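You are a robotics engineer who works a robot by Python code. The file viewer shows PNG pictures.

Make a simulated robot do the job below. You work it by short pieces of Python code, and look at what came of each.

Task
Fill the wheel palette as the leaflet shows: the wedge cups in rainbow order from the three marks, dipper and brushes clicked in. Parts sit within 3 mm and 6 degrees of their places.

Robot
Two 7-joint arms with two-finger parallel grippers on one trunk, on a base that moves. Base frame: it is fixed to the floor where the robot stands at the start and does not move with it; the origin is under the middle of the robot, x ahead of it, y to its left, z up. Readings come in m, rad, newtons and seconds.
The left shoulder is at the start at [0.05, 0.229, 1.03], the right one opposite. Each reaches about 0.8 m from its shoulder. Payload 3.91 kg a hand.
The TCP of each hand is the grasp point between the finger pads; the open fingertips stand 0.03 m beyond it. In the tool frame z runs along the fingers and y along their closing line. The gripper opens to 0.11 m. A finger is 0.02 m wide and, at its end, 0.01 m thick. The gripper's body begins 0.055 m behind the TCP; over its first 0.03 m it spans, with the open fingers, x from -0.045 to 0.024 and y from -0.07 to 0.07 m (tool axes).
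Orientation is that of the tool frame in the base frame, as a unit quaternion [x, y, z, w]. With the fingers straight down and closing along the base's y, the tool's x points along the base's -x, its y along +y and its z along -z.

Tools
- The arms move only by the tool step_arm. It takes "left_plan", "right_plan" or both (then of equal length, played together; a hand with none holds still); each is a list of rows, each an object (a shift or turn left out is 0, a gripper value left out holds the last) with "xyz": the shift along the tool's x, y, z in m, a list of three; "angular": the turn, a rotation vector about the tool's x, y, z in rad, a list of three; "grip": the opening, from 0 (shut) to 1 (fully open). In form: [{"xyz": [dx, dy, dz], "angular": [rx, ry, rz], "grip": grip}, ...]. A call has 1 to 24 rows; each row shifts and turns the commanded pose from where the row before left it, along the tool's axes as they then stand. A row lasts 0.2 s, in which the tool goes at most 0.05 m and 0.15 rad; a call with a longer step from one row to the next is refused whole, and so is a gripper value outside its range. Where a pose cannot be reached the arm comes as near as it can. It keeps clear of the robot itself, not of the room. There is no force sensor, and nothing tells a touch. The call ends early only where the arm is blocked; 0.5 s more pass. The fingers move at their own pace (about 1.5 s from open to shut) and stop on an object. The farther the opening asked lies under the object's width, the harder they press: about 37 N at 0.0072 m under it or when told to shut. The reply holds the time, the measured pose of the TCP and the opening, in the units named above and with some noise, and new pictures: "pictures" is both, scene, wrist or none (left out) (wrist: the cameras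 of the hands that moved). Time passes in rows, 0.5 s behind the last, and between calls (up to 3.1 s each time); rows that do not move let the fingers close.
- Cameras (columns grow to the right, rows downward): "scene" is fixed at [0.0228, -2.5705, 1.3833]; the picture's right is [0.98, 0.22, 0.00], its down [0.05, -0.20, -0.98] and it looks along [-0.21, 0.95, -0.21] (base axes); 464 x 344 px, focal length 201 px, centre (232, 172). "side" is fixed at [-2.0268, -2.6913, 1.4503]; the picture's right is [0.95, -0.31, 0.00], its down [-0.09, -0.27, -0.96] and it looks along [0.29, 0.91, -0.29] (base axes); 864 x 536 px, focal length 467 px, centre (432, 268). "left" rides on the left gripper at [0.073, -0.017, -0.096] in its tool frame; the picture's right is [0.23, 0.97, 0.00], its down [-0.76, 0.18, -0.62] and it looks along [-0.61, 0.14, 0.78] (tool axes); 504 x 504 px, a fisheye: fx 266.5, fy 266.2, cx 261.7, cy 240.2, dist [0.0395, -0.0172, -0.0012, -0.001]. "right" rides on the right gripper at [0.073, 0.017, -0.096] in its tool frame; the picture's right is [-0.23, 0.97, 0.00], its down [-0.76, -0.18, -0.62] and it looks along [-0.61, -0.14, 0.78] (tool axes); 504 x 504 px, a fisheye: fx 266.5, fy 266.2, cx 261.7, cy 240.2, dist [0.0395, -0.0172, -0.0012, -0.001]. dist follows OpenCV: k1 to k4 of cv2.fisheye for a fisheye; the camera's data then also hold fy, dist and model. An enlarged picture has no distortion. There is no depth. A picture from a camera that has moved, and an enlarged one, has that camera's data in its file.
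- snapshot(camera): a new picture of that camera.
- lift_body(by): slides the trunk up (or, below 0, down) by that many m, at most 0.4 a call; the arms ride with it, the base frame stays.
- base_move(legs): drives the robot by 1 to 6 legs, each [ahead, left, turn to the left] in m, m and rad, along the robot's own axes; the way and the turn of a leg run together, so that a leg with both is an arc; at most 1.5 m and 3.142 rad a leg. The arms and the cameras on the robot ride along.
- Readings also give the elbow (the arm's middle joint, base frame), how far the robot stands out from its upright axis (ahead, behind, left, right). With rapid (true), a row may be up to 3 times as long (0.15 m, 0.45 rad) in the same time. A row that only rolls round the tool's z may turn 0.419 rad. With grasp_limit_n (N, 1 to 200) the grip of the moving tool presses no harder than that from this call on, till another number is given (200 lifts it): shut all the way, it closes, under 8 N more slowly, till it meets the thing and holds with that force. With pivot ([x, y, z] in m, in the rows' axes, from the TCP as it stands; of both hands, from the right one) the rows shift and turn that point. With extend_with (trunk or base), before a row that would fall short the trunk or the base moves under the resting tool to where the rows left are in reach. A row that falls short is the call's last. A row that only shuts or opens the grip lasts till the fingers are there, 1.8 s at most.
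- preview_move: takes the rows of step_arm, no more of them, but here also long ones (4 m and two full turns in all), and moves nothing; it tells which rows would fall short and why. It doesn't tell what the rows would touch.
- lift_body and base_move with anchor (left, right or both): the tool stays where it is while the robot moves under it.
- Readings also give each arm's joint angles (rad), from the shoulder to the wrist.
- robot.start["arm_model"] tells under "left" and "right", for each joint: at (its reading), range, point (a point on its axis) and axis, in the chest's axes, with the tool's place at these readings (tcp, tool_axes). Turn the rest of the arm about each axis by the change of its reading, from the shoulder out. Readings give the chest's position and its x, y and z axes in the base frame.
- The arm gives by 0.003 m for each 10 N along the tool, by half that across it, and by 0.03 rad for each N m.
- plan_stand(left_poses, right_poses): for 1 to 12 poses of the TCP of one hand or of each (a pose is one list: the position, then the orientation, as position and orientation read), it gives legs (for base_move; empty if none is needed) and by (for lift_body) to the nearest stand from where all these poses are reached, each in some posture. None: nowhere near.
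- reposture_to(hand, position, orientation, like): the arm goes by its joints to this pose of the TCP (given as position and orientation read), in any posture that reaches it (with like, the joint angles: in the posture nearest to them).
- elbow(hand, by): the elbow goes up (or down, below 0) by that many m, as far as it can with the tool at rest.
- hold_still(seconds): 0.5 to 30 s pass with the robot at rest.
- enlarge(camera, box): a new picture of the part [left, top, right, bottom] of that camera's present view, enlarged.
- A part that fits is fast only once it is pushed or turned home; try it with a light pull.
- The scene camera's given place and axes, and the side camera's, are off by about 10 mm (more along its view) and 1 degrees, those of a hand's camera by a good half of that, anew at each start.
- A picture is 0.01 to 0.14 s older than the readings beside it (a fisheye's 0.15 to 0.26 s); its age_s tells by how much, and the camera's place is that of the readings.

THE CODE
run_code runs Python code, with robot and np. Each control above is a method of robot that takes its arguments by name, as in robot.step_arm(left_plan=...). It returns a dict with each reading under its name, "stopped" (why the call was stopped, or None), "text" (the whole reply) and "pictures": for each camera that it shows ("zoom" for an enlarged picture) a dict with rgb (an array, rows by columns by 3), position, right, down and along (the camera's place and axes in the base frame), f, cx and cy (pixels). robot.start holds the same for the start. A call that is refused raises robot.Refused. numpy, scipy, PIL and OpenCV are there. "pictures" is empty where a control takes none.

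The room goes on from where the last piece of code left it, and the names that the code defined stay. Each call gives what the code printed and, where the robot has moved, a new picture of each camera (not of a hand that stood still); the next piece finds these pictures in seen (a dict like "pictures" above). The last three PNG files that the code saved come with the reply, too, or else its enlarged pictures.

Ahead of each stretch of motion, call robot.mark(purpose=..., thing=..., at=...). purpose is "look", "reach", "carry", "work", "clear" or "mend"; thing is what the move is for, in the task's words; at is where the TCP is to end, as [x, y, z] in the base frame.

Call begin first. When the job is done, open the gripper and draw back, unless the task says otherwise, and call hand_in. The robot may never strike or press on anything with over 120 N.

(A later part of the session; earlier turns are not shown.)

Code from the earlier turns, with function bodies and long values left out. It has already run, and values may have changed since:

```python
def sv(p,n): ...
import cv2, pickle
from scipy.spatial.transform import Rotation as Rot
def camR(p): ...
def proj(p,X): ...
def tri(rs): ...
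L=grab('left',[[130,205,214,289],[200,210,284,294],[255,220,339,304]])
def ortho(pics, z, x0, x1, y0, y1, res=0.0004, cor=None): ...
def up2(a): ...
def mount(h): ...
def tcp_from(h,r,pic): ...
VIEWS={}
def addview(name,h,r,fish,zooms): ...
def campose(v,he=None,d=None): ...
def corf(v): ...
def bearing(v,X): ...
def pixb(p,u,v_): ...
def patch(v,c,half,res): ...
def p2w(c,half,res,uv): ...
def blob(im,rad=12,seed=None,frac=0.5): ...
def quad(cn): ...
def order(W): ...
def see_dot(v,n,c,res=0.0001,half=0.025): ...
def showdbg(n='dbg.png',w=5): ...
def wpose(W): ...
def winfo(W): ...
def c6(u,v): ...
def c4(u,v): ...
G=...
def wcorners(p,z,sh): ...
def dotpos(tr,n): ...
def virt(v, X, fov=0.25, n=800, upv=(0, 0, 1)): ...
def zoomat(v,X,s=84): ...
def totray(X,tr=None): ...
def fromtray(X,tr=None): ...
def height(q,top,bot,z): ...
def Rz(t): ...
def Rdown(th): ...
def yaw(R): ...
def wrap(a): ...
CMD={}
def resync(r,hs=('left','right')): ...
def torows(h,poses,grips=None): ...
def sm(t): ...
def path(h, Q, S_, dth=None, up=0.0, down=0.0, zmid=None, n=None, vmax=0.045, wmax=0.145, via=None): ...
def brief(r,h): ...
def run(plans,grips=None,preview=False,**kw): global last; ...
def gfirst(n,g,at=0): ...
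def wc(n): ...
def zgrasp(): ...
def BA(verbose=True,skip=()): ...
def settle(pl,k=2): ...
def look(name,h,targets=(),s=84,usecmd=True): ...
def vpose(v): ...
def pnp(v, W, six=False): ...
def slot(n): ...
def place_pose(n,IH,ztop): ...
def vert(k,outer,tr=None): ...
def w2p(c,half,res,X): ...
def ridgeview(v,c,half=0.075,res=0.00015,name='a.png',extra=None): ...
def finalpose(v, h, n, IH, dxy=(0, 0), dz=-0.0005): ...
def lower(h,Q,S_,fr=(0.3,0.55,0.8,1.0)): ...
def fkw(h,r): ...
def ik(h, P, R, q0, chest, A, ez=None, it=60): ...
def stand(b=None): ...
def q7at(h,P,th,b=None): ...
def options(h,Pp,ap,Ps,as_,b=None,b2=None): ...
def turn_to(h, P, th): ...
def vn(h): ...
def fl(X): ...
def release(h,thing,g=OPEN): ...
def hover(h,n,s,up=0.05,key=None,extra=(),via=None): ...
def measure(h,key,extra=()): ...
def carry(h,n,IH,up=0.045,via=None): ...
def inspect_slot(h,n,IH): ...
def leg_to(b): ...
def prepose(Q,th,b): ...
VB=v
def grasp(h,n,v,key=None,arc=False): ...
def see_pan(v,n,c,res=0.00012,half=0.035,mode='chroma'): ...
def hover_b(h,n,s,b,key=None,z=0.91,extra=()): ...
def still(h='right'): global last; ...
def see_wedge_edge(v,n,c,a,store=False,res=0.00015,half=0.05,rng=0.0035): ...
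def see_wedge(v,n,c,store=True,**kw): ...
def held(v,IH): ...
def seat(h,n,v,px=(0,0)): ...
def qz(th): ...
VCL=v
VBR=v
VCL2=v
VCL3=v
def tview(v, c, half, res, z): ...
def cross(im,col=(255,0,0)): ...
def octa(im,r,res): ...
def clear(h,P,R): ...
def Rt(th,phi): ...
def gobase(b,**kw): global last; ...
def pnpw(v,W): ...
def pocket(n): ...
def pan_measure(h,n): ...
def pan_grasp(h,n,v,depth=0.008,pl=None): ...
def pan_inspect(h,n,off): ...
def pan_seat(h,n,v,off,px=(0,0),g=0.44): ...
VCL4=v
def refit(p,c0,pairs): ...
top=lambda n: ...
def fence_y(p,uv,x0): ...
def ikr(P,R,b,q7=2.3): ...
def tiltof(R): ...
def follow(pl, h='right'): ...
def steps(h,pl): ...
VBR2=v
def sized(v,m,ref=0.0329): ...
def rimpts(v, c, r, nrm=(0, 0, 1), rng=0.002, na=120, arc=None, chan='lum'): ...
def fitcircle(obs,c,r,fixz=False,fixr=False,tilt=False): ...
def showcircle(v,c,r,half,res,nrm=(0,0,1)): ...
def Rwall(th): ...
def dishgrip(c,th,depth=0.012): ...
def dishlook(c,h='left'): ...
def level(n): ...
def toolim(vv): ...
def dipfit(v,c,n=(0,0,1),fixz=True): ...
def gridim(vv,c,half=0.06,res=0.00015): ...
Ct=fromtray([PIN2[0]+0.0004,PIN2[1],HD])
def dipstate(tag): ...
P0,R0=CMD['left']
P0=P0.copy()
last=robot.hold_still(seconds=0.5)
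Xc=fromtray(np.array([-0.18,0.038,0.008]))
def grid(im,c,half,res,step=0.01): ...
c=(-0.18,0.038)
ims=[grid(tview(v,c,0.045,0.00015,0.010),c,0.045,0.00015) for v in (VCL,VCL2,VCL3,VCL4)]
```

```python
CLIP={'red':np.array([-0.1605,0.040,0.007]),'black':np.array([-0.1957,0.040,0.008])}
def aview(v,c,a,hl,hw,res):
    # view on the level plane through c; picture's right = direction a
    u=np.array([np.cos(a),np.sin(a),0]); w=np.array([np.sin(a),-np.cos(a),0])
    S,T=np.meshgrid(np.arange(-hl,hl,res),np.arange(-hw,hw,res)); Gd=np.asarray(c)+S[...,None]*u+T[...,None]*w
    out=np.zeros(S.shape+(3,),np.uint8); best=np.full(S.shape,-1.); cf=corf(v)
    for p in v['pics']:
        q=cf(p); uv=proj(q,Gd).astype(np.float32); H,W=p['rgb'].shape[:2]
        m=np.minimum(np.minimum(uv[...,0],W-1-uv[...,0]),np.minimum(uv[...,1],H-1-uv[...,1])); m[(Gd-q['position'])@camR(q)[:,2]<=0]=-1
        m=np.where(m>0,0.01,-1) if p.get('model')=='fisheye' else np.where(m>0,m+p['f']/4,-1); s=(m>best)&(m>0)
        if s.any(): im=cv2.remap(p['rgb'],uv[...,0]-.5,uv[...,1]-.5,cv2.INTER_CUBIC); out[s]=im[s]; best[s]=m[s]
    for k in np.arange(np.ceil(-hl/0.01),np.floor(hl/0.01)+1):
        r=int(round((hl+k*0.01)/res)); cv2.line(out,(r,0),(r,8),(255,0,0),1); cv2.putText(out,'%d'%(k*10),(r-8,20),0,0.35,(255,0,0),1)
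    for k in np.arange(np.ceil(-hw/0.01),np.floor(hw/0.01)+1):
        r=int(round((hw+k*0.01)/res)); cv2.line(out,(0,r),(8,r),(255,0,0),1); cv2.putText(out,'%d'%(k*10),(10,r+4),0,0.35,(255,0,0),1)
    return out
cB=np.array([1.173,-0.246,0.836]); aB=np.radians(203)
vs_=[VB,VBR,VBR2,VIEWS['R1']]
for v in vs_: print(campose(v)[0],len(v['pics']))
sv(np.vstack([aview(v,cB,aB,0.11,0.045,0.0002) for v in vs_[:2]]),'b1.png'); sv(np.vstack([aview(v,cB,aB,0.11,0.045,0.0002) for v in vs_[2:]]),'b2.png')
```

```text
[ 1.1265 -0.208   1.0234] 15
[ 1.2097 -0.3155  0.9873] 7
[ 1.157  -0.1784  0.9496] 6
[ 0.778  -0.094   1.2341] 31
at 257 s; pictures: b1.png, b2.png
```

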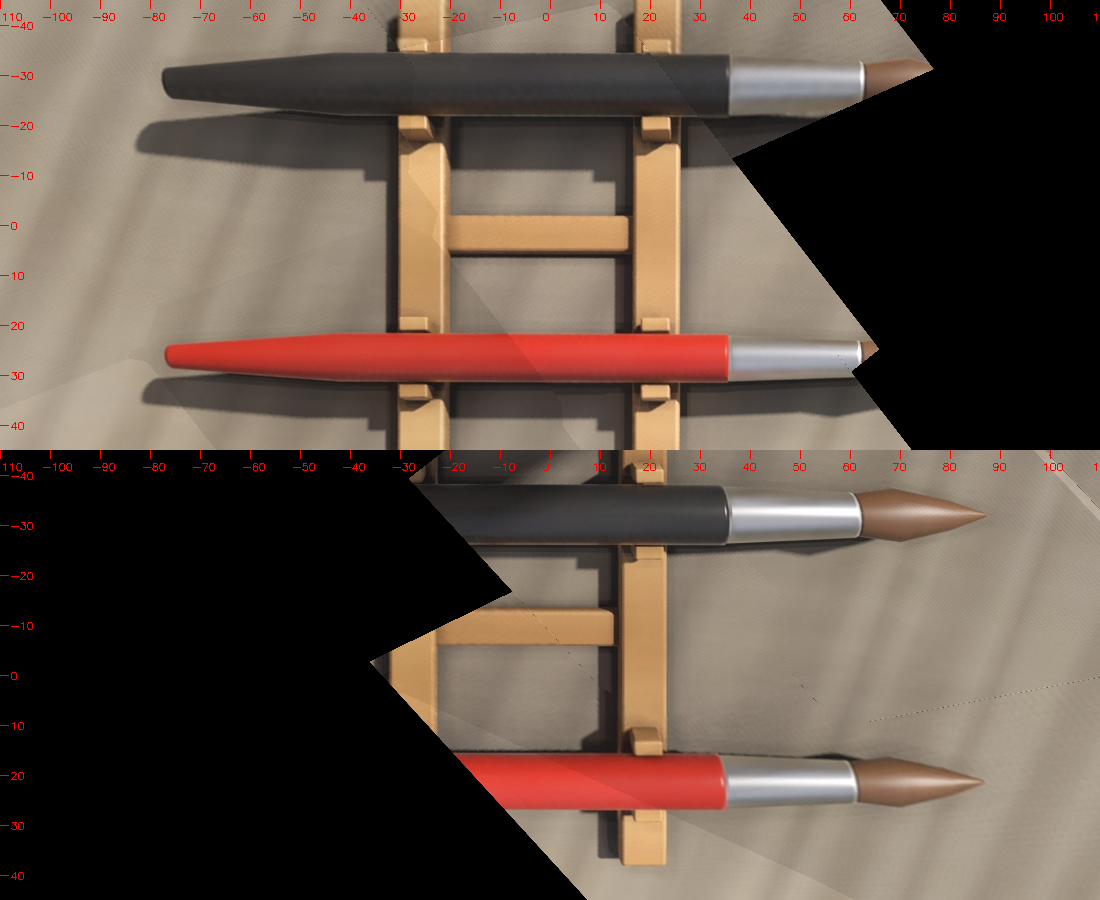

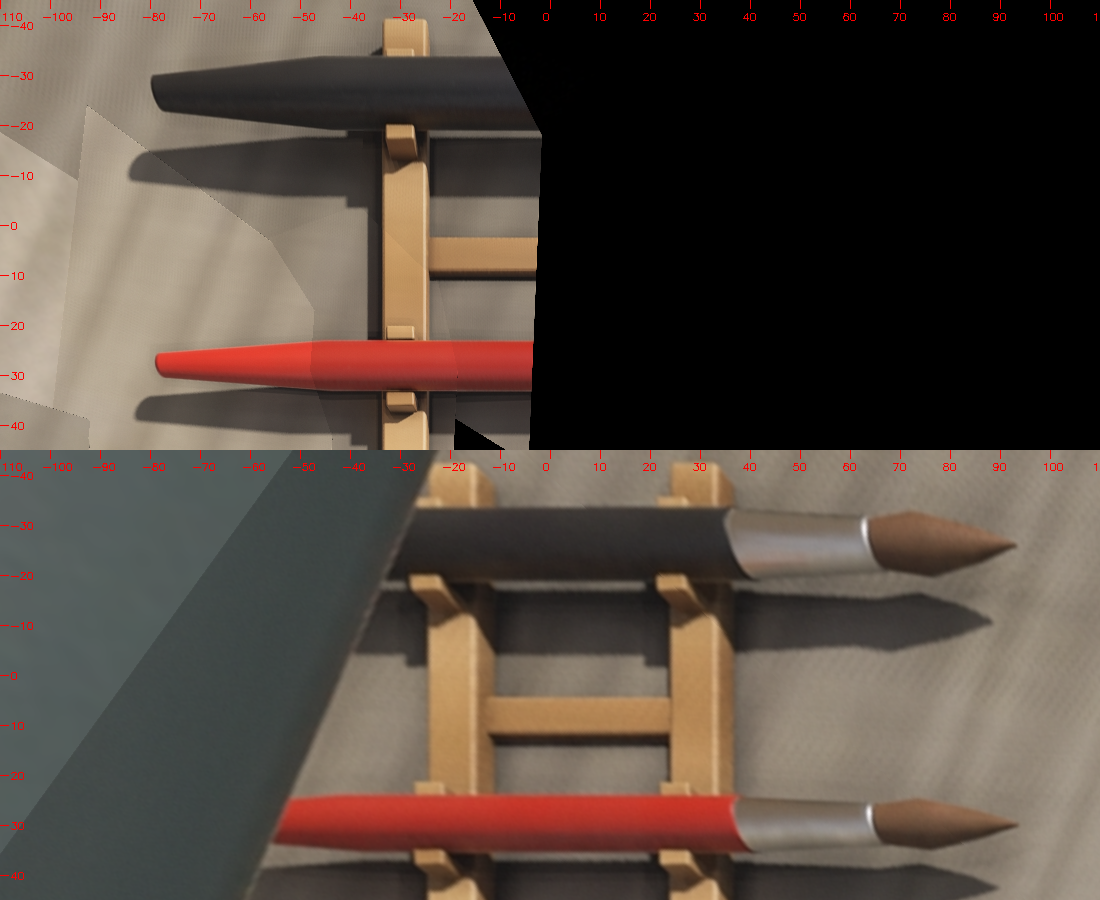

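```python
def aray(v,c,a,hl,hw,res,px):
    u=np.array([np.cos(a),np.sin(a),0]); w=np.array([np.sin(a),-np.cos(a),0]); X=np.asarray(c)+(px[0]*res-hl)*u+(px[1]*res-hw)*w
    o=campose(v)[0]; d=X-o; return o,d/np.linalg.norm(d)
f_=lambda v,px:aray(v,cB,aB,0.11,0.045,0.0002,px); R1=VIEWS['R1']
obs={'r_end':[(VB,(167,355)),(VBR2,(161,365))],'r_fer':[(VB,(728,358)),(VBR,(725,331))],'r_fe2':[(VB,(861,359)),(VBR,(855,331))],'r_tip':[(VBR,(985,332)),(R1,(1019,375))],
 'k_end':[(VB,(168,82)),(VBR2,(161,93))],'k_fer':[(VB,(729,85)),(VBR,(725,65))],'k_tip':[(VBR,(987,65)),(R1,(1017,96))]}
BP={}
for k,o in obs.items():
    BP[k],e=tri([f_(v,p) for v,p in o]); print(k,BP[k],e)
for p in 'rk':
    d=BP[p+'_tip']-BP[p+'_end']; print(p,np.linalg.norm(d),np.degrees(np.arctan2(d[1],d[0])),np.linalg.norm(BP[p+'_fer']-BP[p+'_end']))
```

```text
r_end [ 1.2395 -0.191   0.8264] [0.0006, 0.0006]
r_fer [ 1.1296 -0.2367  0.8296] [0.0005, 0.0005]
r_fe2 [ 1.1043 -0.2472  0.8292] [0.0003, 0.0003]
r_tip [ 1.0795 -0.2578  0.8297] [0.0002, 0.0002]
k_end [ 1.2596 -0.2434  0.8297] [0.0007, 0.0007]
k_fer [ 1.1515 -0.2881  0.8308] [0.0002, 0.0002]
k_tip [ 1.1014 -0.3093  0.8306] [0.0001, 0.0001]
r 0.17336360377521212 -157.34607733446663 0.119009851474794
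k 0.1713400848061556 -157.40355572891025 0.1169377543601433
at 257 s; pictures: none, as the robot has not moved
```

```python
im0=np.ascontiguousarray(L[0]['rgb'][::-1,::-1]); im1=np.ascontiguousarray(L[1]['rgb'][::-1,::-1])
x0,y0=140,215; cr=cv2.resize(im0[y0:y0+200,x0:x0+200],None,fx=6,fy=6,interpolation=cv2.INTER_CUBIC); sv(cr,'top.png')
x1,y1=130,185; cr1=cv2.resize(im1[y1:y1+240,x1:x1+240],None,fx=5,fy=5,interpolation=cv2.INTER_CUBIC); sv(cr1,'per.png')
for n_ in ['black','grey','ochre','sienna']:
    try: print(n_,totray(pocket(n_)))
    except Exception as e: print(n_,e)
```

```text
black 'black'
grey [ 0.112 -0.112  0.   ]
ochre [-0.112  0.112  0.   ]
sienna [-0.112 -0.112  0.   ]
at 257 s; pictures: top.png, per.png
```

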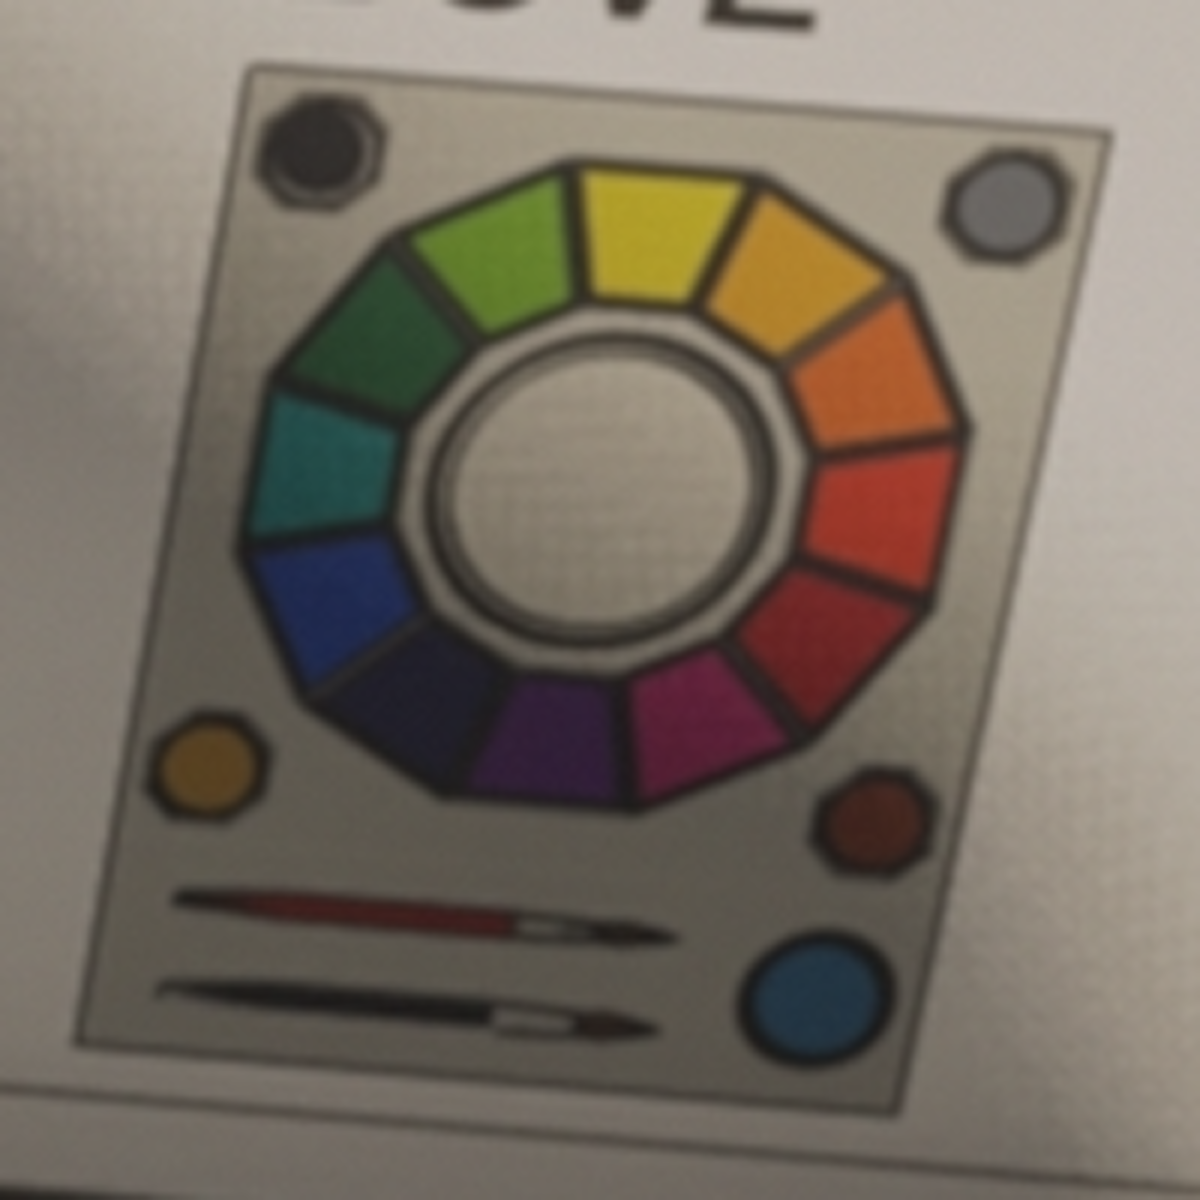

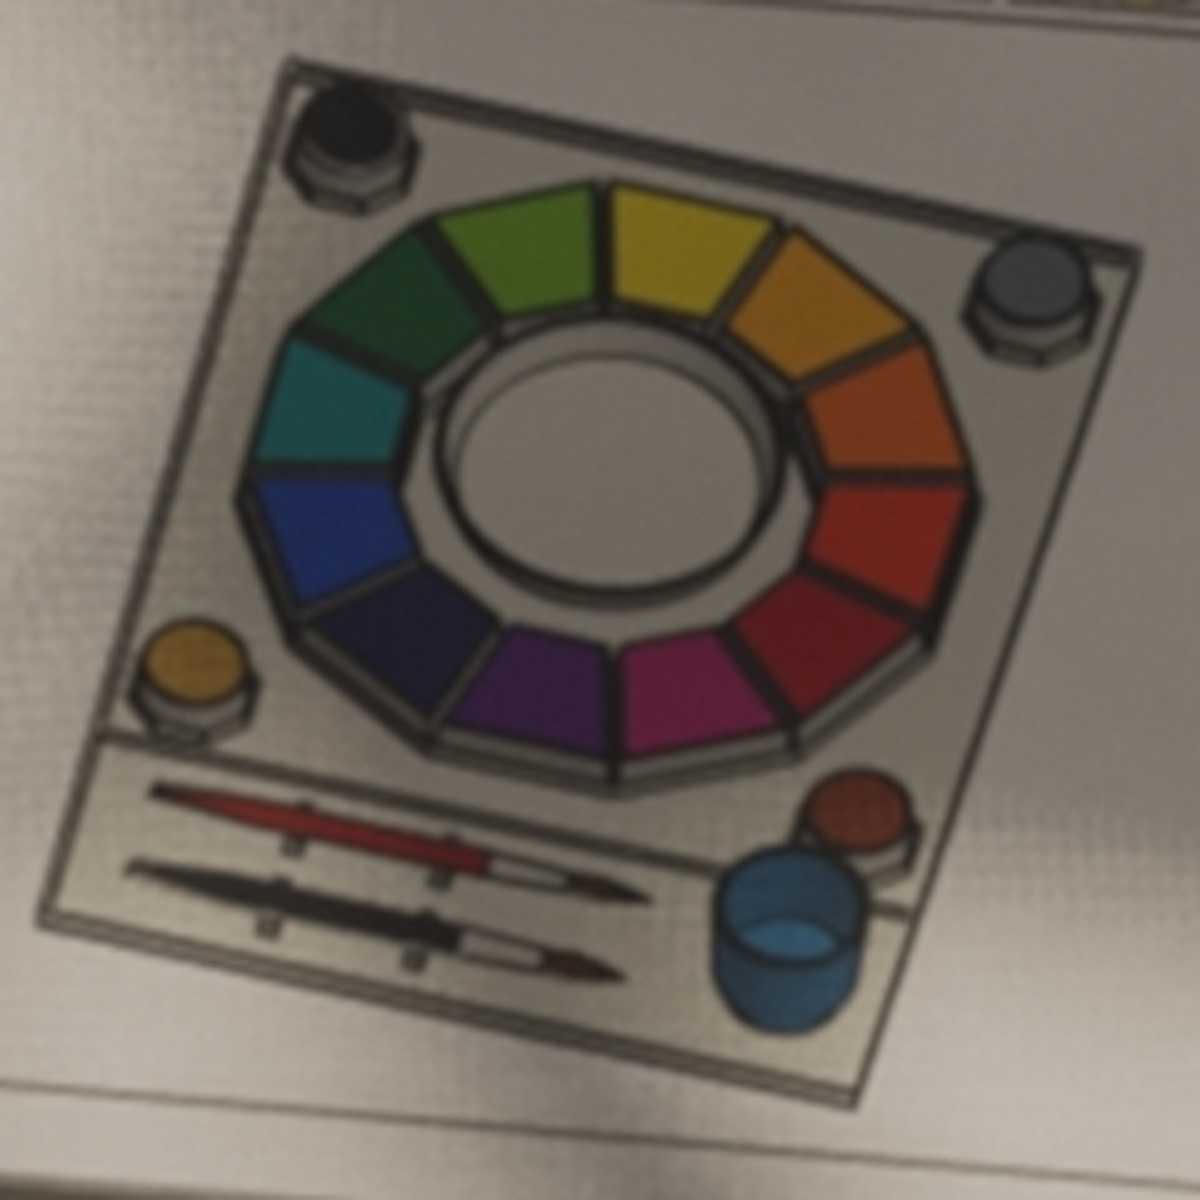

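```python
src=np.array([(321,152),(1006,206),(208,768),(874,824),(816,998),(602,490)],float); dst=np.array([(112,112),(112,-112),(-112,112),(-112,-112),(-179,-105.3),(0,0)],float)
Hh,_=cv2.findHomography(src,dst,0); tf=lambda p:cv2.perspectiveTransform(np.array(p,float).reshape(-1,1,2),Hh).reshape(-1,2).round(1)
print(tf(src)-dst); print('corners',tf([(251,64),(1111,132),(898,1113),(76,1043)]))
print('red',tf([(174,897),(516,926),(590,932),(682,939)])); print('black',tf([(157,990),(492,1019),(573,1024),(662,1031)]))
res=0.25; M=np.array([[0,-1/res,150/res],[-1/res,0,-130/res],[0,0,1]])@Hh
w=cv2.warpPerspective(cr,M,(1200,400),flags=cv2.INTER_CUBIC); w=np.clip(w*1.9,0,255).astype(np.uint8)
for y in range(-140,150,10): cv2.line(w,(int((150-y)/res),0),(int((150-y)/res),10),(255,0,0),1); cv2.putText(w,str(y),(int((150-y)/res)-10,22),0,0.35,(255,0,0),1)
for y in (65,15): cv2.line(w,(int((150-y)/res),30),(int((150-y)/res),90),(0,0,255),1)
cB=np.array([1.173,-0.246,0.830]); aB=np.radians(202.6)
sv(w,'topr.png'); sv(np.vstack([aview(v,cB,aB,0.11,0.045,0.0002) for v in vs_[:2]]),'b1.png')
```

```text
[[-0.2  0.1]
 [ 0.   0.1]
 [-0.1  0. ]
 [-0.5 -0.1]
 [ 0.3  0.1]
 [ 0.5 -0.2]]
corners [[ 140.5  139.8]
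 [ 140.5 -140.4]
 [-219.3 -140.8]
 [-218.7  139.5]]
red [[-160.9  115.5]
 [-161.1   -0.5]
 [-161.1  -25.5]
 [-160.9  -56.5]]
black [[-196.2  115.5]
 [-196.6    1.4]
 [-196.   -26. ]
 [-195.8  -56.2]]
at 257 s; pictures: topr.png, b1.png
```

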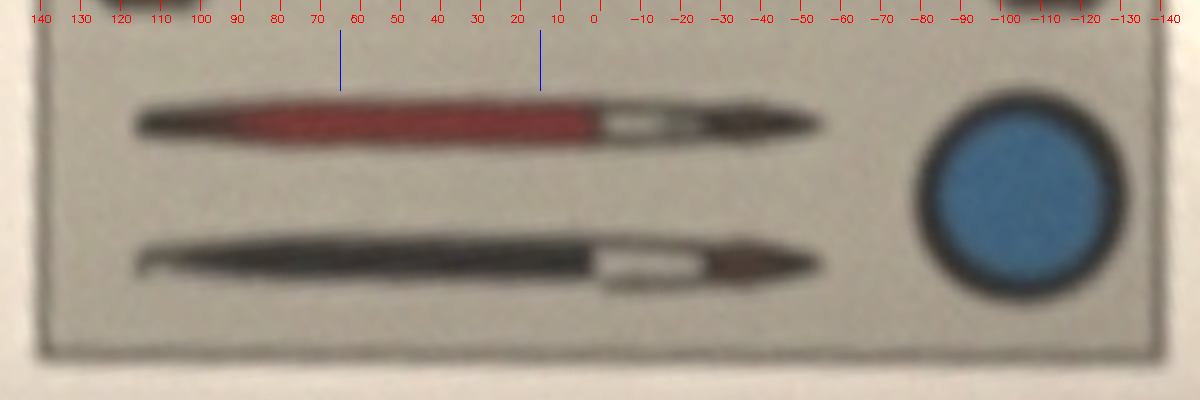

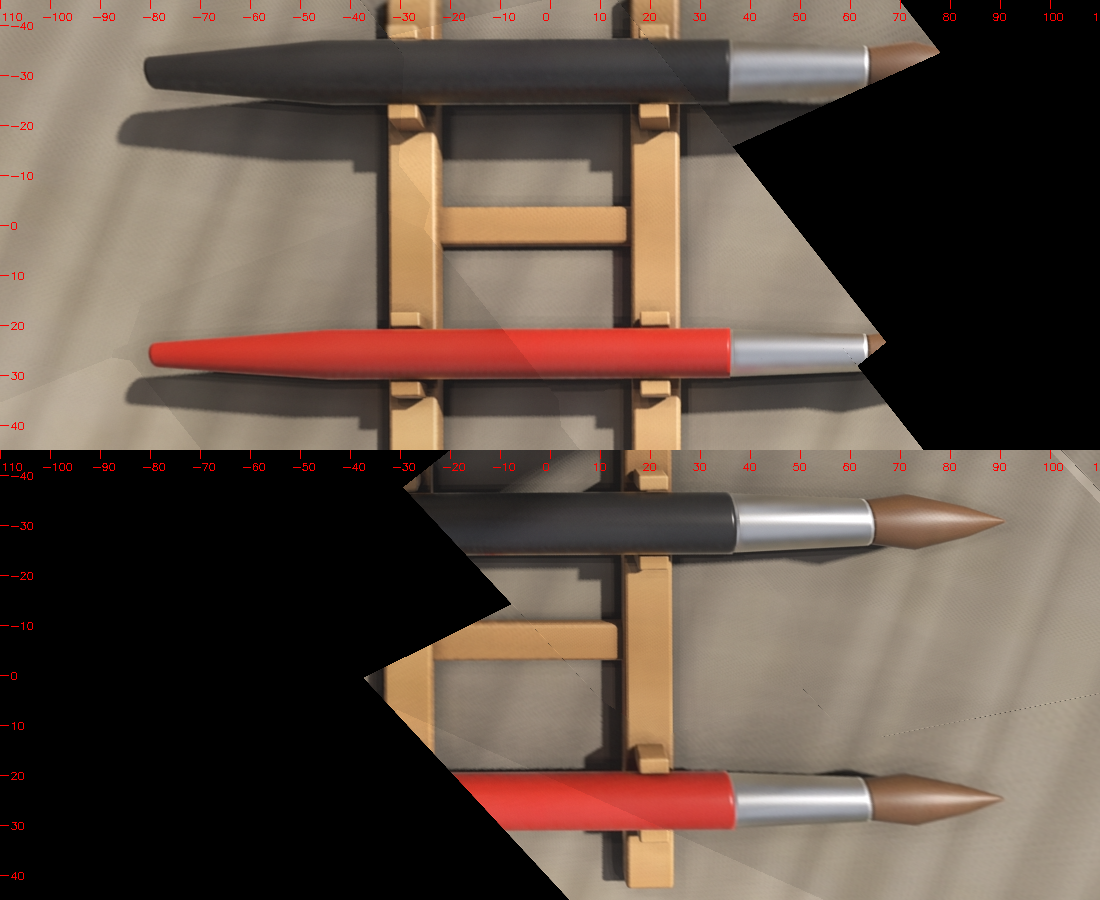

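```python
u_=np.array([np.cos(aB),np.sin(aB),0]); w_=np.array([np.sin(aB),-np.cos(aB),0])
BR={'red':cB-0.0042*u_+0.0252*w_+[0,0,-0.0005],'black':cB-0.0042*u_-0.0305*w_+[0,0,0.0005]}
thP=G['tray'][2]-np.pi/2; print(BR,{k:fromtray(CLIP[k]) for k in CLIP})
print([ (j['range']) for j in robot.start['arm_model']['right']['joints']] if 'joints' in robot.start['arm_model']['right'] else robot.start['arm_model']['right'])
def lim(b): h=b[2]-0.048; return 0.623-0.047*b[1]-(0.11*np.cos(h)+0.163*abs(np.sin(h)))-0.01
for h in (0.48,0.6,0.7,0.8,0.9):
    sh=np.array([0.608,-0.235]); b=np.r_[sh-Rz(h)[:2,:2]@[0.05,-0.229],h]
    print('b',b.round(3),'lim',round(lim(b),3),'clip body',(Rz(h).T@(fromtray(CLIP['black'])-[b[0],b[1],0])).round(3))
    for n,P,th,q7 in [('kpick',BR['black']+[0,0,0.026],aB,-0.4),('khover',BR['black']+[0,0,0.09],aB,-0.4),('kplace',fromtray(CLIP['black'])+[0,0,0.026],thP,0.5),('rplace',fromtray(CLIP['red'])+[0,0,0.026],thP,0.5)]:
        print('   ',n,ikr(P,Rdown(th),b,q7))
```

```text
{'red': array([ 1.1672, -0.2211,  0.8295]), 'black': array([ 1.1886, -0.2725,  0.8305])} {'red': array([0.7128, 0.1475, 0.8292]), 'black': array([0.6776, 0.1458, 0.8302])}
{'at': [1.92231, 0.52604, -1.25035, 1.67883, -1.17914, 2.00992, -1.85005], 'range': [[-1.15192, 2.96706], [-0.40143, 2.56563], [-2.56563, 2.56563], [0.03491, 2.51327], [-2.86234, 2.86234], [-2.00713, 2.00713], [-3.00197, 3.00197]], 'point': [[0.05, -0.1646, 0.0], [0.05, -0.229, 0.0], [0.1255, -0.2757, 0.0277], [0.3085, -0.3682, 0.1015], [0.3493, -0.2929, 0.1492], [0.4002, -0.1154, 0.2359], [0.4002, -0.1154, 0.1809]], 'axis': [[0.0, -1.0, 0.0], [0.3443, 0.0, -0.9389], [0.8119, -0.5021, 0.2977], [-0.4753, -0.2725, 0.8366], [0.2494, 0.8701, 0.4251], [-0.9613, 0.2756, -0.0001], [0.0001, -0.0001, -1.0]], 'slides': [False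, False, False, False, False, False, False], 'tcp': [0.4002, -0.1155, 0.0459], 'tool_axes': [[-1.0, 0.0, -0.0001], [0.0, 1.0, -0.0001], [0.0001, -0.0001, -1.0]]}
b [ 0.458 -0.055  0.48 ] lim 0.447 clip body [0.288 0.077 0.83 ]
    kpick (array([ 1.6 ,  0.89, -1.88,  0.73, -1.35,  1.4 , -0.09]), 0.0)
    khover (array([ 1.56,  0.91, -1.47,  0.75, -1.64,  1.63, -0.08]), 0.0)
    kplace (array([ 1.58,  0.01, -1.73,  1.89, -1.61,  1.41,  0.75]), 0.0)
    rplace (array([ 1.58,  0.07, -1.74,  1.85, -1.61,  1.41,  0.64]), 0.0)
b [ 0.437 -0.074  0.6  ] lim 0.437 clip body [0.322 0.046 0.83 ]
    kpick (array([ 1.6 ,  1.01, -1.88,  0.73, -1.35,  1.4 , -0.09]), 0.0)
    khover (array([ 1.56,  1.03, -1.47,  0.75, -1.64,  1.63, -0.08]), 0.0)
    kplace (array([ 1.58,  0.13, -1.73,  1.89, -1.61,  1.41,  0.75]), 0.0)
    rplace (array([ 1.58,  0.19, -1.74,  1.85, -1.61,  1.41,  0.64]), 0.0)
b [ 0.422 -0.092  0.7  ] lim 0.431 clip body [0.349 0.017 0.83 ]
    kpick (array([ 1.61,  1.11, -1.89,  0.73, -1.35,  1.4 , -0.09]), 0.0)
    khover (array([ 1.56,  1.13, -1.46,  0.75, -1.64,  1.63, -0.08]), 0.0)
    kplace (array([ 1.58,  0.23, -1.74,  1.89, -1.61,  1.41,  0.75]), 0.0)
    rplace (array([ 1.58,  0.29, -1.74,  1.85, -1.61,  1.41,  0.64]), 0.0)
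b [ 0.409 -0.111  0.8  ] lim 0.427 clip body [ 0.372 -0.014  0.83 ]
    kpick (array([ 1.62,  1.21, -1.9 ,  0.73, -1.35,  1.4 , -0.09]), 0.0)
    khover (array([ 1.55,  1.23, -1.46,  0.75, -1.64,  1.63, -0.08]), 0.0)
    kplace (array([ 1.58,  0.33, -1.74,  1.89, -1.61,  1.41,  0.75]), 0.0)
    rplace (array([ 1.58,  0.39, -1.74,  1.85, -1.61,  1.41,  0.64]), 0.0)
b [ 0.398 -0.132  0.9  ] lim 0.424 clip body [ 0.392 -0.047  0.83 ]
    kpick (array([ 1.64,  1.31, -1.92,  0.73, -1.35,  1.4 , -0.09]), 0.0)
    khover (array([ 1.55,  1.33, -1.45,  0.75, -1.64,  1.63, -0.08]), 0.0)
    kplace (array([ 1.58,  0.43, -1.74,  1.89, -1.61,  1.41,  0.75]), 0.0)
    rplace (array([ 1.58,  0.49, -1.74,  1.85, -1.61,  1.41,  0.64]), 0.0)
at 257 s; pictures: none, as the robot has not moved
```

```python
ch,A=stand(); Q=ch*[1,1,0]+A@np.array([0.38,0.33,1.0]); P,R=CMD['left']
robot.mark(purpose='clear',thing='dipper',at=fl(Q))
run({'left':[CMD['left']]},{'left':[0.62]})
pl=path('left',Q,Rdown(np.radians(-100+35)),up=0.075); print(len(pl),steps('left',pl),min(clear('left',p,R) for p,R in pl))
run({'left':pl})
```

```text
left t 257.6 P [0.7035 0.0003 0.8879] err mm [ 0.5 -0.8 -0.1] rot mrad [ 0.3  3.9 -1.7] w 0.068 
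   q [1.806, 0.318, -1.848, 2.058, 1.681, -1.288, 0.396] elb [0.8427, 0.2542, 1.1583] chest [0.3995, 0.1274, 1.0941] stop None
11 (np.float64(0.039663124097438544), np.float64(0.07621809313860951)) 0.17734343527333524
left t 260.3 P [0.8833 0.2592 1.0013] err mm [-1.6 -0.4  1.3] rot mrad [-1.1 -1.7 -1.6] w 0.068 
   q [2.086, 1.269, -1.833, 2.032, 1.806, -1.709, 0.072] elb [0.7627, 0.5328, 1.144] chest [0.3994, 0.1272, 1.0937] stop None
at 260 s; pictures: scene, left, side
```

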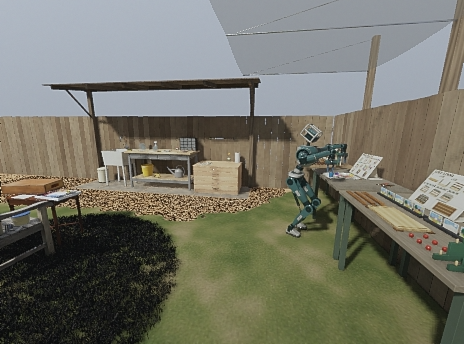

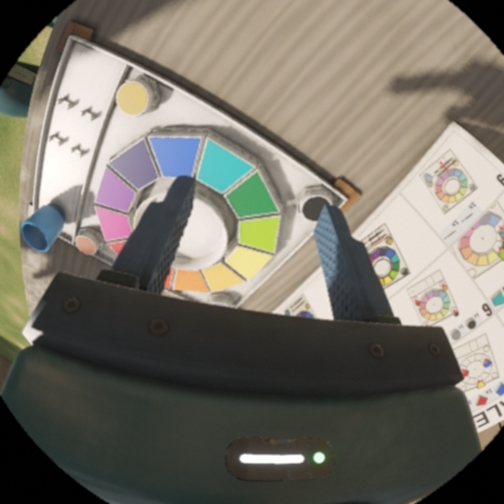

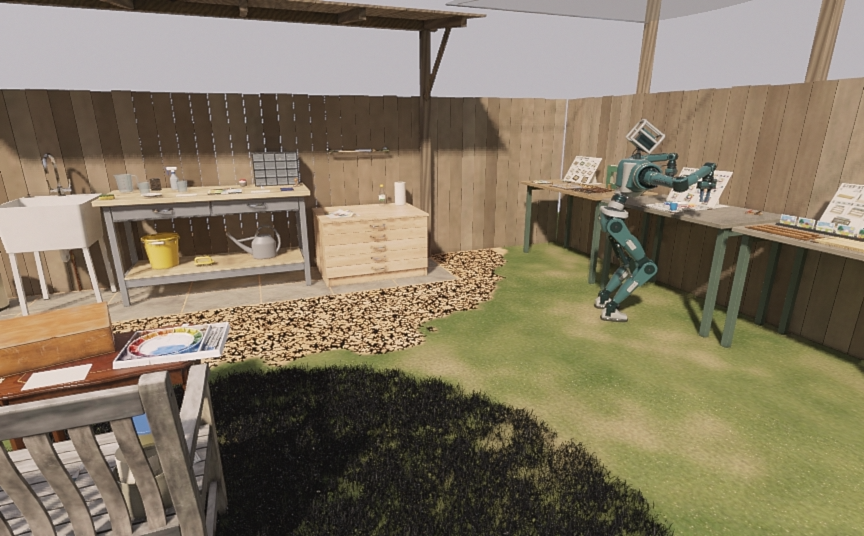

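```python
z=robot.enlarge(camera='left',box=[410,138,494,222])['pictures']['zoom']
VL9=look(vn('left'),'left',[fromtray([-0.178,0.065,0.005]),fromtray([-0.178,0.015,0.005]),Ct,wc('blue_in'),wc('ind_in')],84)
sv(cv2.resize(z['rgb'],None,fx=2,fy=2,interpolation=cv2.INTER_CUBIC),'s9.png')
c=(-0.18,0.038); sv(grid(tview(VL9,c,0.045,0.00015,0.010),c,0.045,0.00015),'clips.png')
```

```text
at 260 s; pictures: s9.png, clips.png
```

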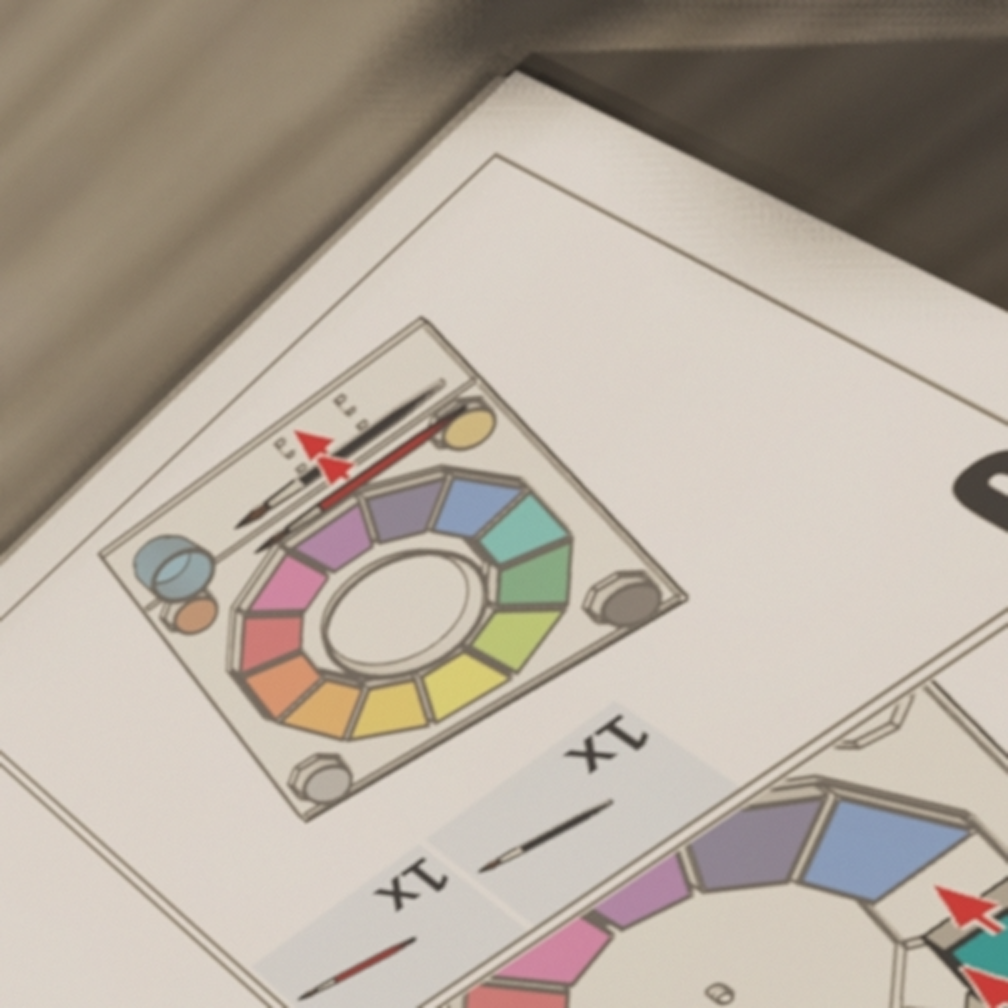

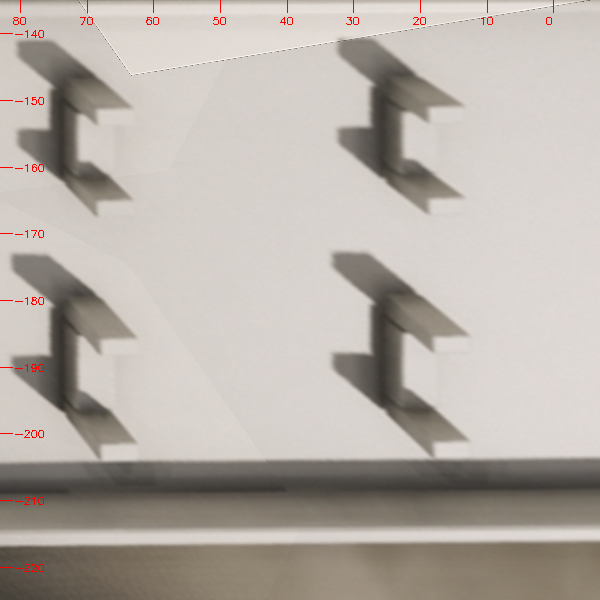

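```python
b=(0.415,-0.10,0.75); print(leg_to(b),lim(b))
robot.mark(purpose='reach',thing='black brush',at=fl(BR['black']+[0,0,0.026]))
gobase(b)
```

```text
[-0.0198299590221799, -0.2411518615714964, 1.1988000933106502] 0.4284526440689618
base [0.4152, -0.0976, 1.0929] [0.4125, -0.0946, 0.755] None R [0.9248, -0.0843, 0.9804] L [0.4656, 0.3999, 1.0004] t 263.7
at 264 s; pictures: scene, right, left, side
```

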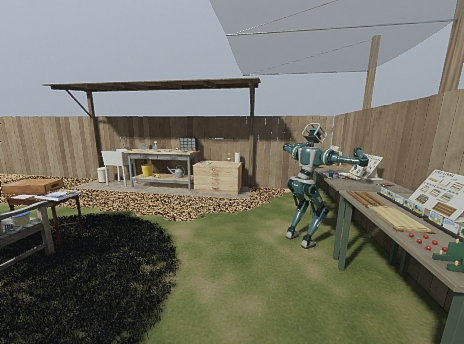

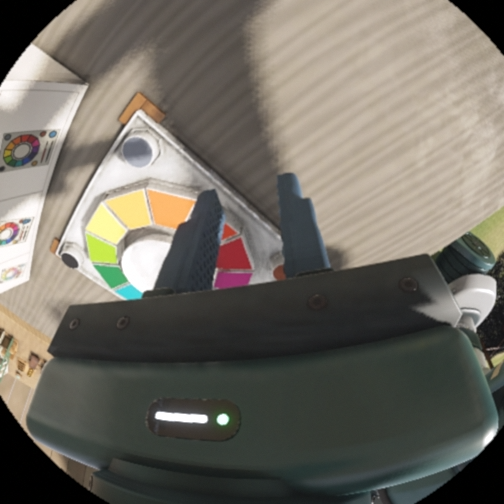

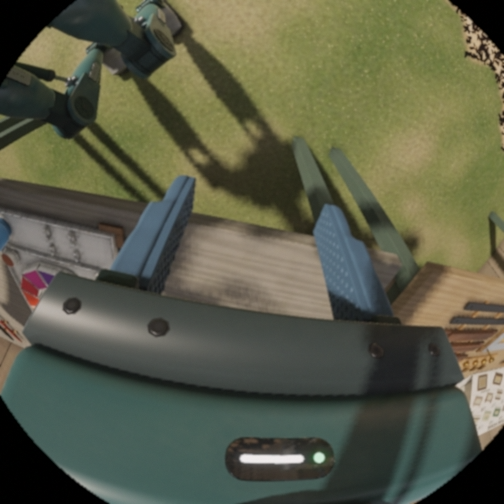

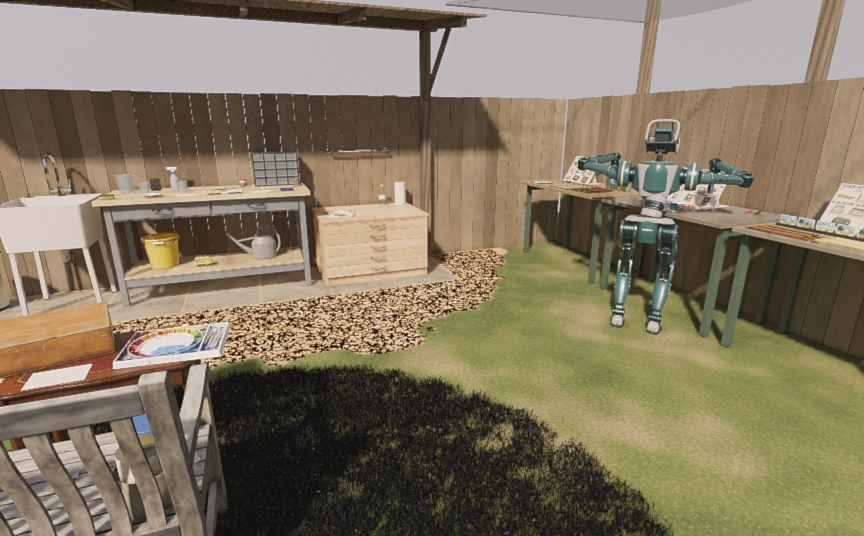

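```python
Q=BR['black']+[0,0,0.026+0.03]; print(np.degrees(yaw(CMD['right'][1])),last['right_joint angles'],np.degrees(turn_to('right',Q,aB)))
pl=path('right',Q,Rdown(aB),dth=turn_to('right',Q,aB),down=0.035); print(len(pl),steps('right',pl),[round(clear('right',p,R),3) for p,R in pl])
r=run({'right':pl+lower('right',Q-[0,0,0.03],Rdown(aB),(1.0,))[:0]+[(Q-[0,0,0.03],Rdown(aB))]},preview=True)
```

```text
153.51229490157166 [1.349, 1.278, -1.056, 2.032, -1.489, 1.868, 1.969] 49.08770509842833
10 (np.float64(0.04096295264464942), np.float64(0.10654633773815982)) [np.float64(0.174), np.float64(0.157), np.float64(0.148), np.float64(0.148), np.float64(0.151), np.float64(0.144), np.float64(0.112), np.float64(0.08), np.float64(0.065), np.float64(0.065)]
11 rows every row is in reach
at 264 s; pictures: scene, side
```

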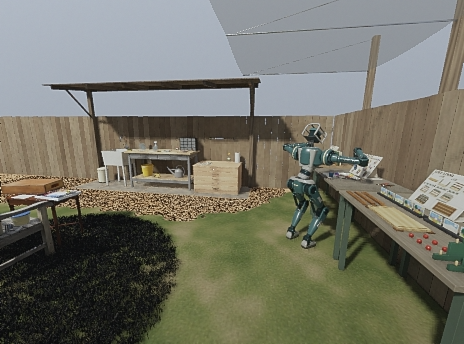

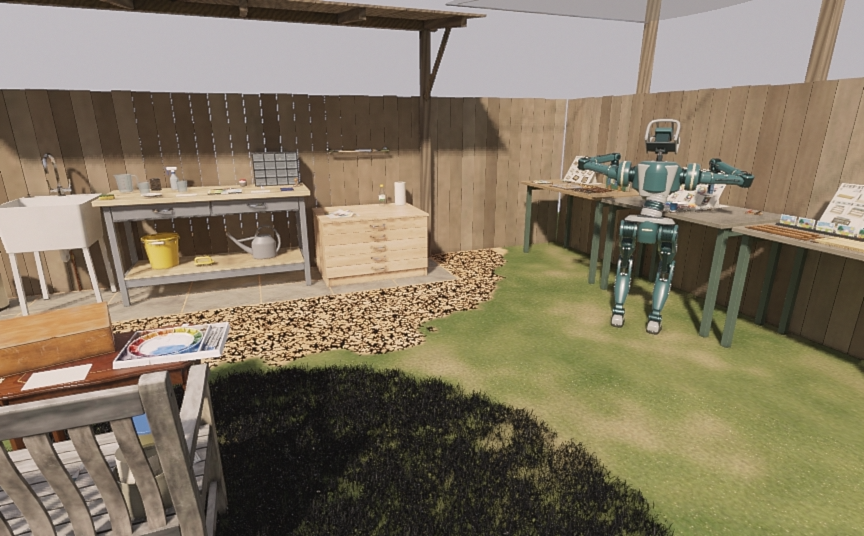

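```python
run({'right':pl}); still('right')
def bview(n): 
    c=BR[n]; return look(vn('right'),'right',[c+k*u_ for k in (-0.07,-0.035,0,0.04,0.085)],100)
VK=bview('black')
sv(aview(VK,BR['black'],aB,0.11,0.035,0.0002),'b1.png'); sv(VK['pics'][0],'f.png')
```

```text
right t 266.1 P [ 1.1882 -0.274   0.886 ] err mm [-0.4 -1.5 -0.5] rot mrad [-0.8  3.9 -0. ] w 0.0326 
   q [1.264, 1.182, -1.073, 0.761, -1.803, 1.635, -0.093] elb [0.9003, -0.3423, 1.0632] chest [0.4156, -0.0975, 1.0929] stop None
at 267 s; pictures: scene, right, side, b1.png, f.png
```

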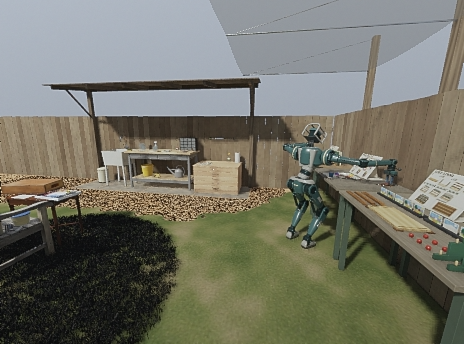

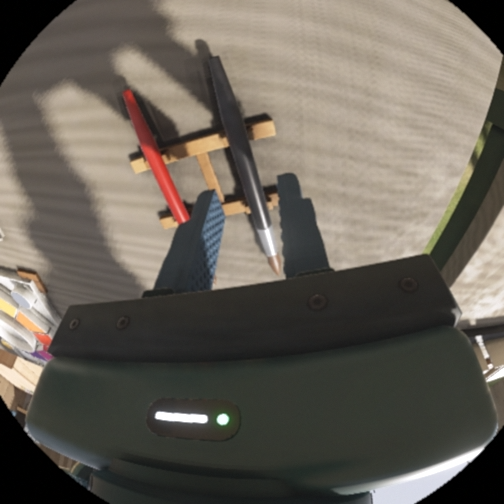

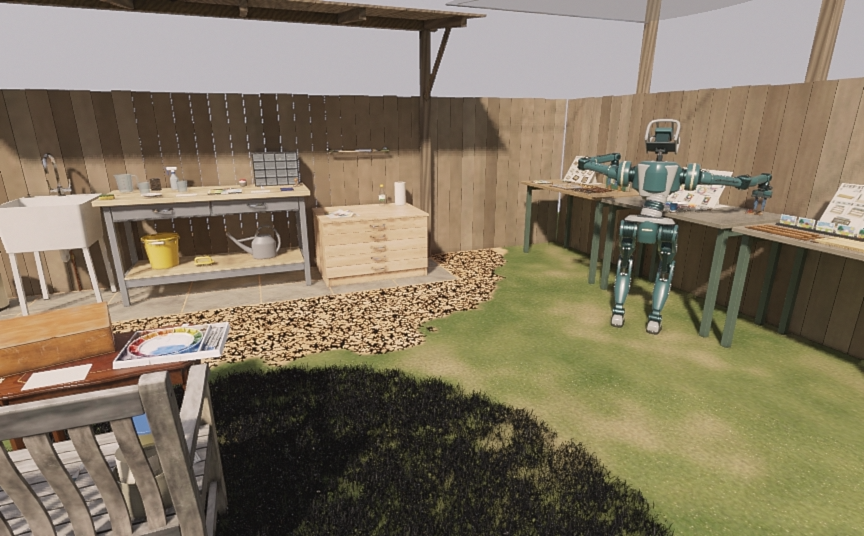

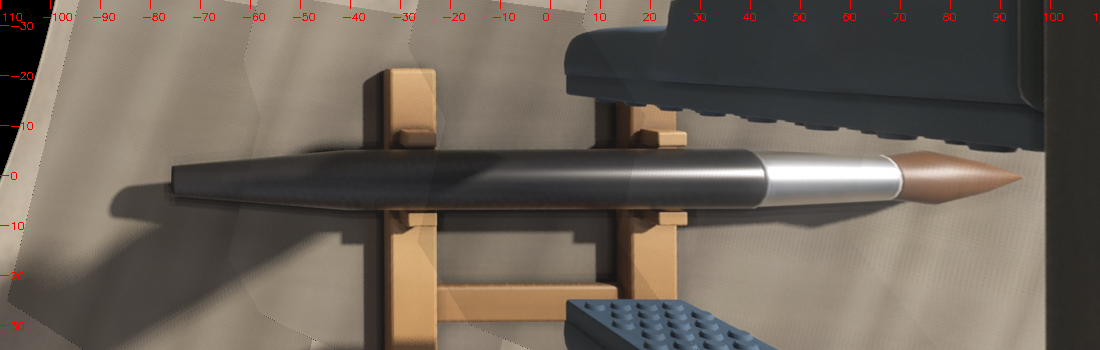

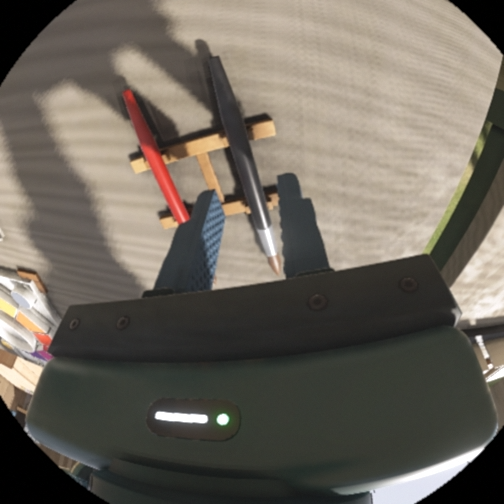

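```python
CLIP={'red':np.array([-0.1605,0.040,0.009]),'black':np.array([-0.1957,0.040,0.010])}
BR['black']=BR['black']+0.0005*w_-0.0002*u_
Q=BR['black']+[0,0,0.025]; S=Rdown(aB)
robot.mark(purpose='reach',thing='black brush',at=fl(Q))
run({'right':lower('right',Q,S)})
e=np.array(last['right_position'])-Q
assert abs(e[2])<0.0035,e
run({'right':[CMD['right']]},{'right':[0.0]},grasp_limit_n=35); still('right')
VK2=bview('black'); sv(aview(VK2,BR['black'],aB,0.11,0.035,0.0002),'b1.png')
```

```text
right t 267.8 P [ 1.1877 -0.272   0.8545] err mm [-0.9  0.  -1. ] rot mrad [ 1.6  2.4 -0. ] w 0.0326 
   q [1.192, 1.166, -1.075, 0.745, -1.773, 1.562, -0.093] elb [0.8948, -0.3416, 1.0516] chest [0.4156, -0.0974, 1.0929] stop None
right t 268.5 P [ 1.1877 -0.272   0.8544] err mm [-0.9  0.  -1.1] rot mrad [ 1.6  2.4 -0. ] w 0.0108 
   q [1.192, 1.166, -1.075, 0.745, -1.773, 1.562, -0.093] elb [0.8948, -0.3416, 1.0516] chest [0.4156, -0.0974, 1.0929] stop None
at 269 s; pictures: scene, right, side, b1.png
```

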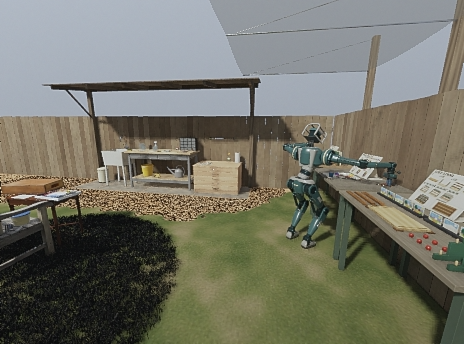

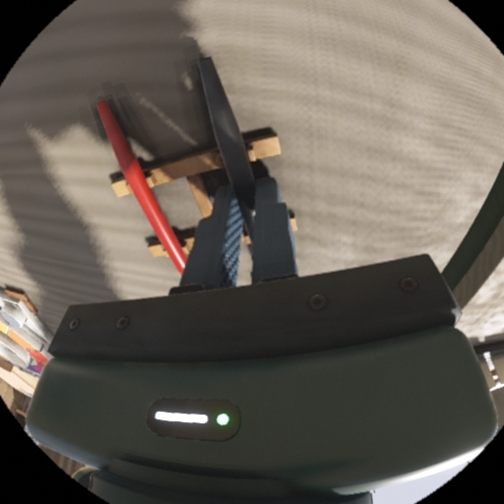

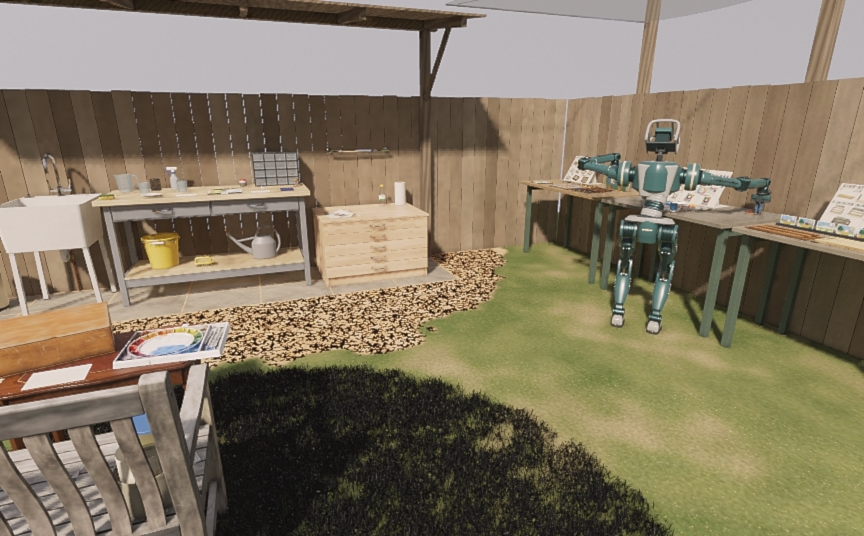

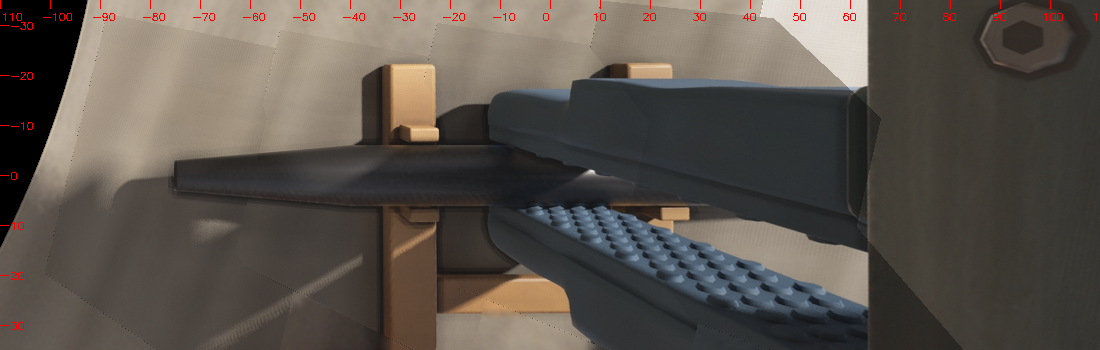

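```python
P,R=vpose(VK2); BOFF=R.T@(BR['black']-P); print('in hand',BOFF*1000,'rot',Rot.from_matrix(R@Rdown(aB).T).as_rotvec())
S=Rdown(thP); QK=fromtray(CLIP['black'])-S@BOFF; Q=QK+[0,0,0.018]
pl=path('right',Q,S,dth=turn_to('right',Q,thP),up=0.085,down=0.06); print(len(pl),steps('right',pl),min(clear('right',p,R) for p,R in pl),np.degrees(turn_to('right',Q,thP)))
for p,R in pl: print(p.round(3),round(np.degrees(yaw(R))),end=' | ')
r=run({'right':pl+[(QK-[0,0,0.008],S)]},preview=True)
```

```text
in hand [ 0.7048 -0.0406 23.8687] rot [ 0.0021  0.0014 -0.0028]
20 (np.float64(0.04211812367485018), np.float64(0.07828103465879732)) 0.06546892837588965 70.21891314859685
[ 1.188 -0.272  0.878] -157 | [ 1.188 -0.272  0.921] -157 | [ 1.165 -0.253  0.94 ] -154 | [ 1.133 -0.227  0.94 ] -150 | [ 1.1   -0.2    0.939] -145 | [ 1.067 -0.173  0.939] -141 | [ 1.035 -0.147  0.938] -136 | [ 1.002 -0.12   0.938] -132 | [ 0.97  -0.093  0.938] -127 | [ 0.937 -0.067  0.937] -123 | [ 0.904 -0.04   0.937] -118 | [ 0.872 -0.013  0.936] -114 | [0.839 0.013 0.936] -109 | [0.806 0.04  0.936] -105 | [0.774 0.067 0.935] -100 | [0.741 0.093 0.935] -96 | [0.709 0.12  0.934] -91 | [0.679 0.144 0.924] -87 | [0.678 0.145 0.891] -87 | [0.678 0.145 0.874] -87 | 21 rows every row is in reach
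at 269 s; pictures: scene, side
```

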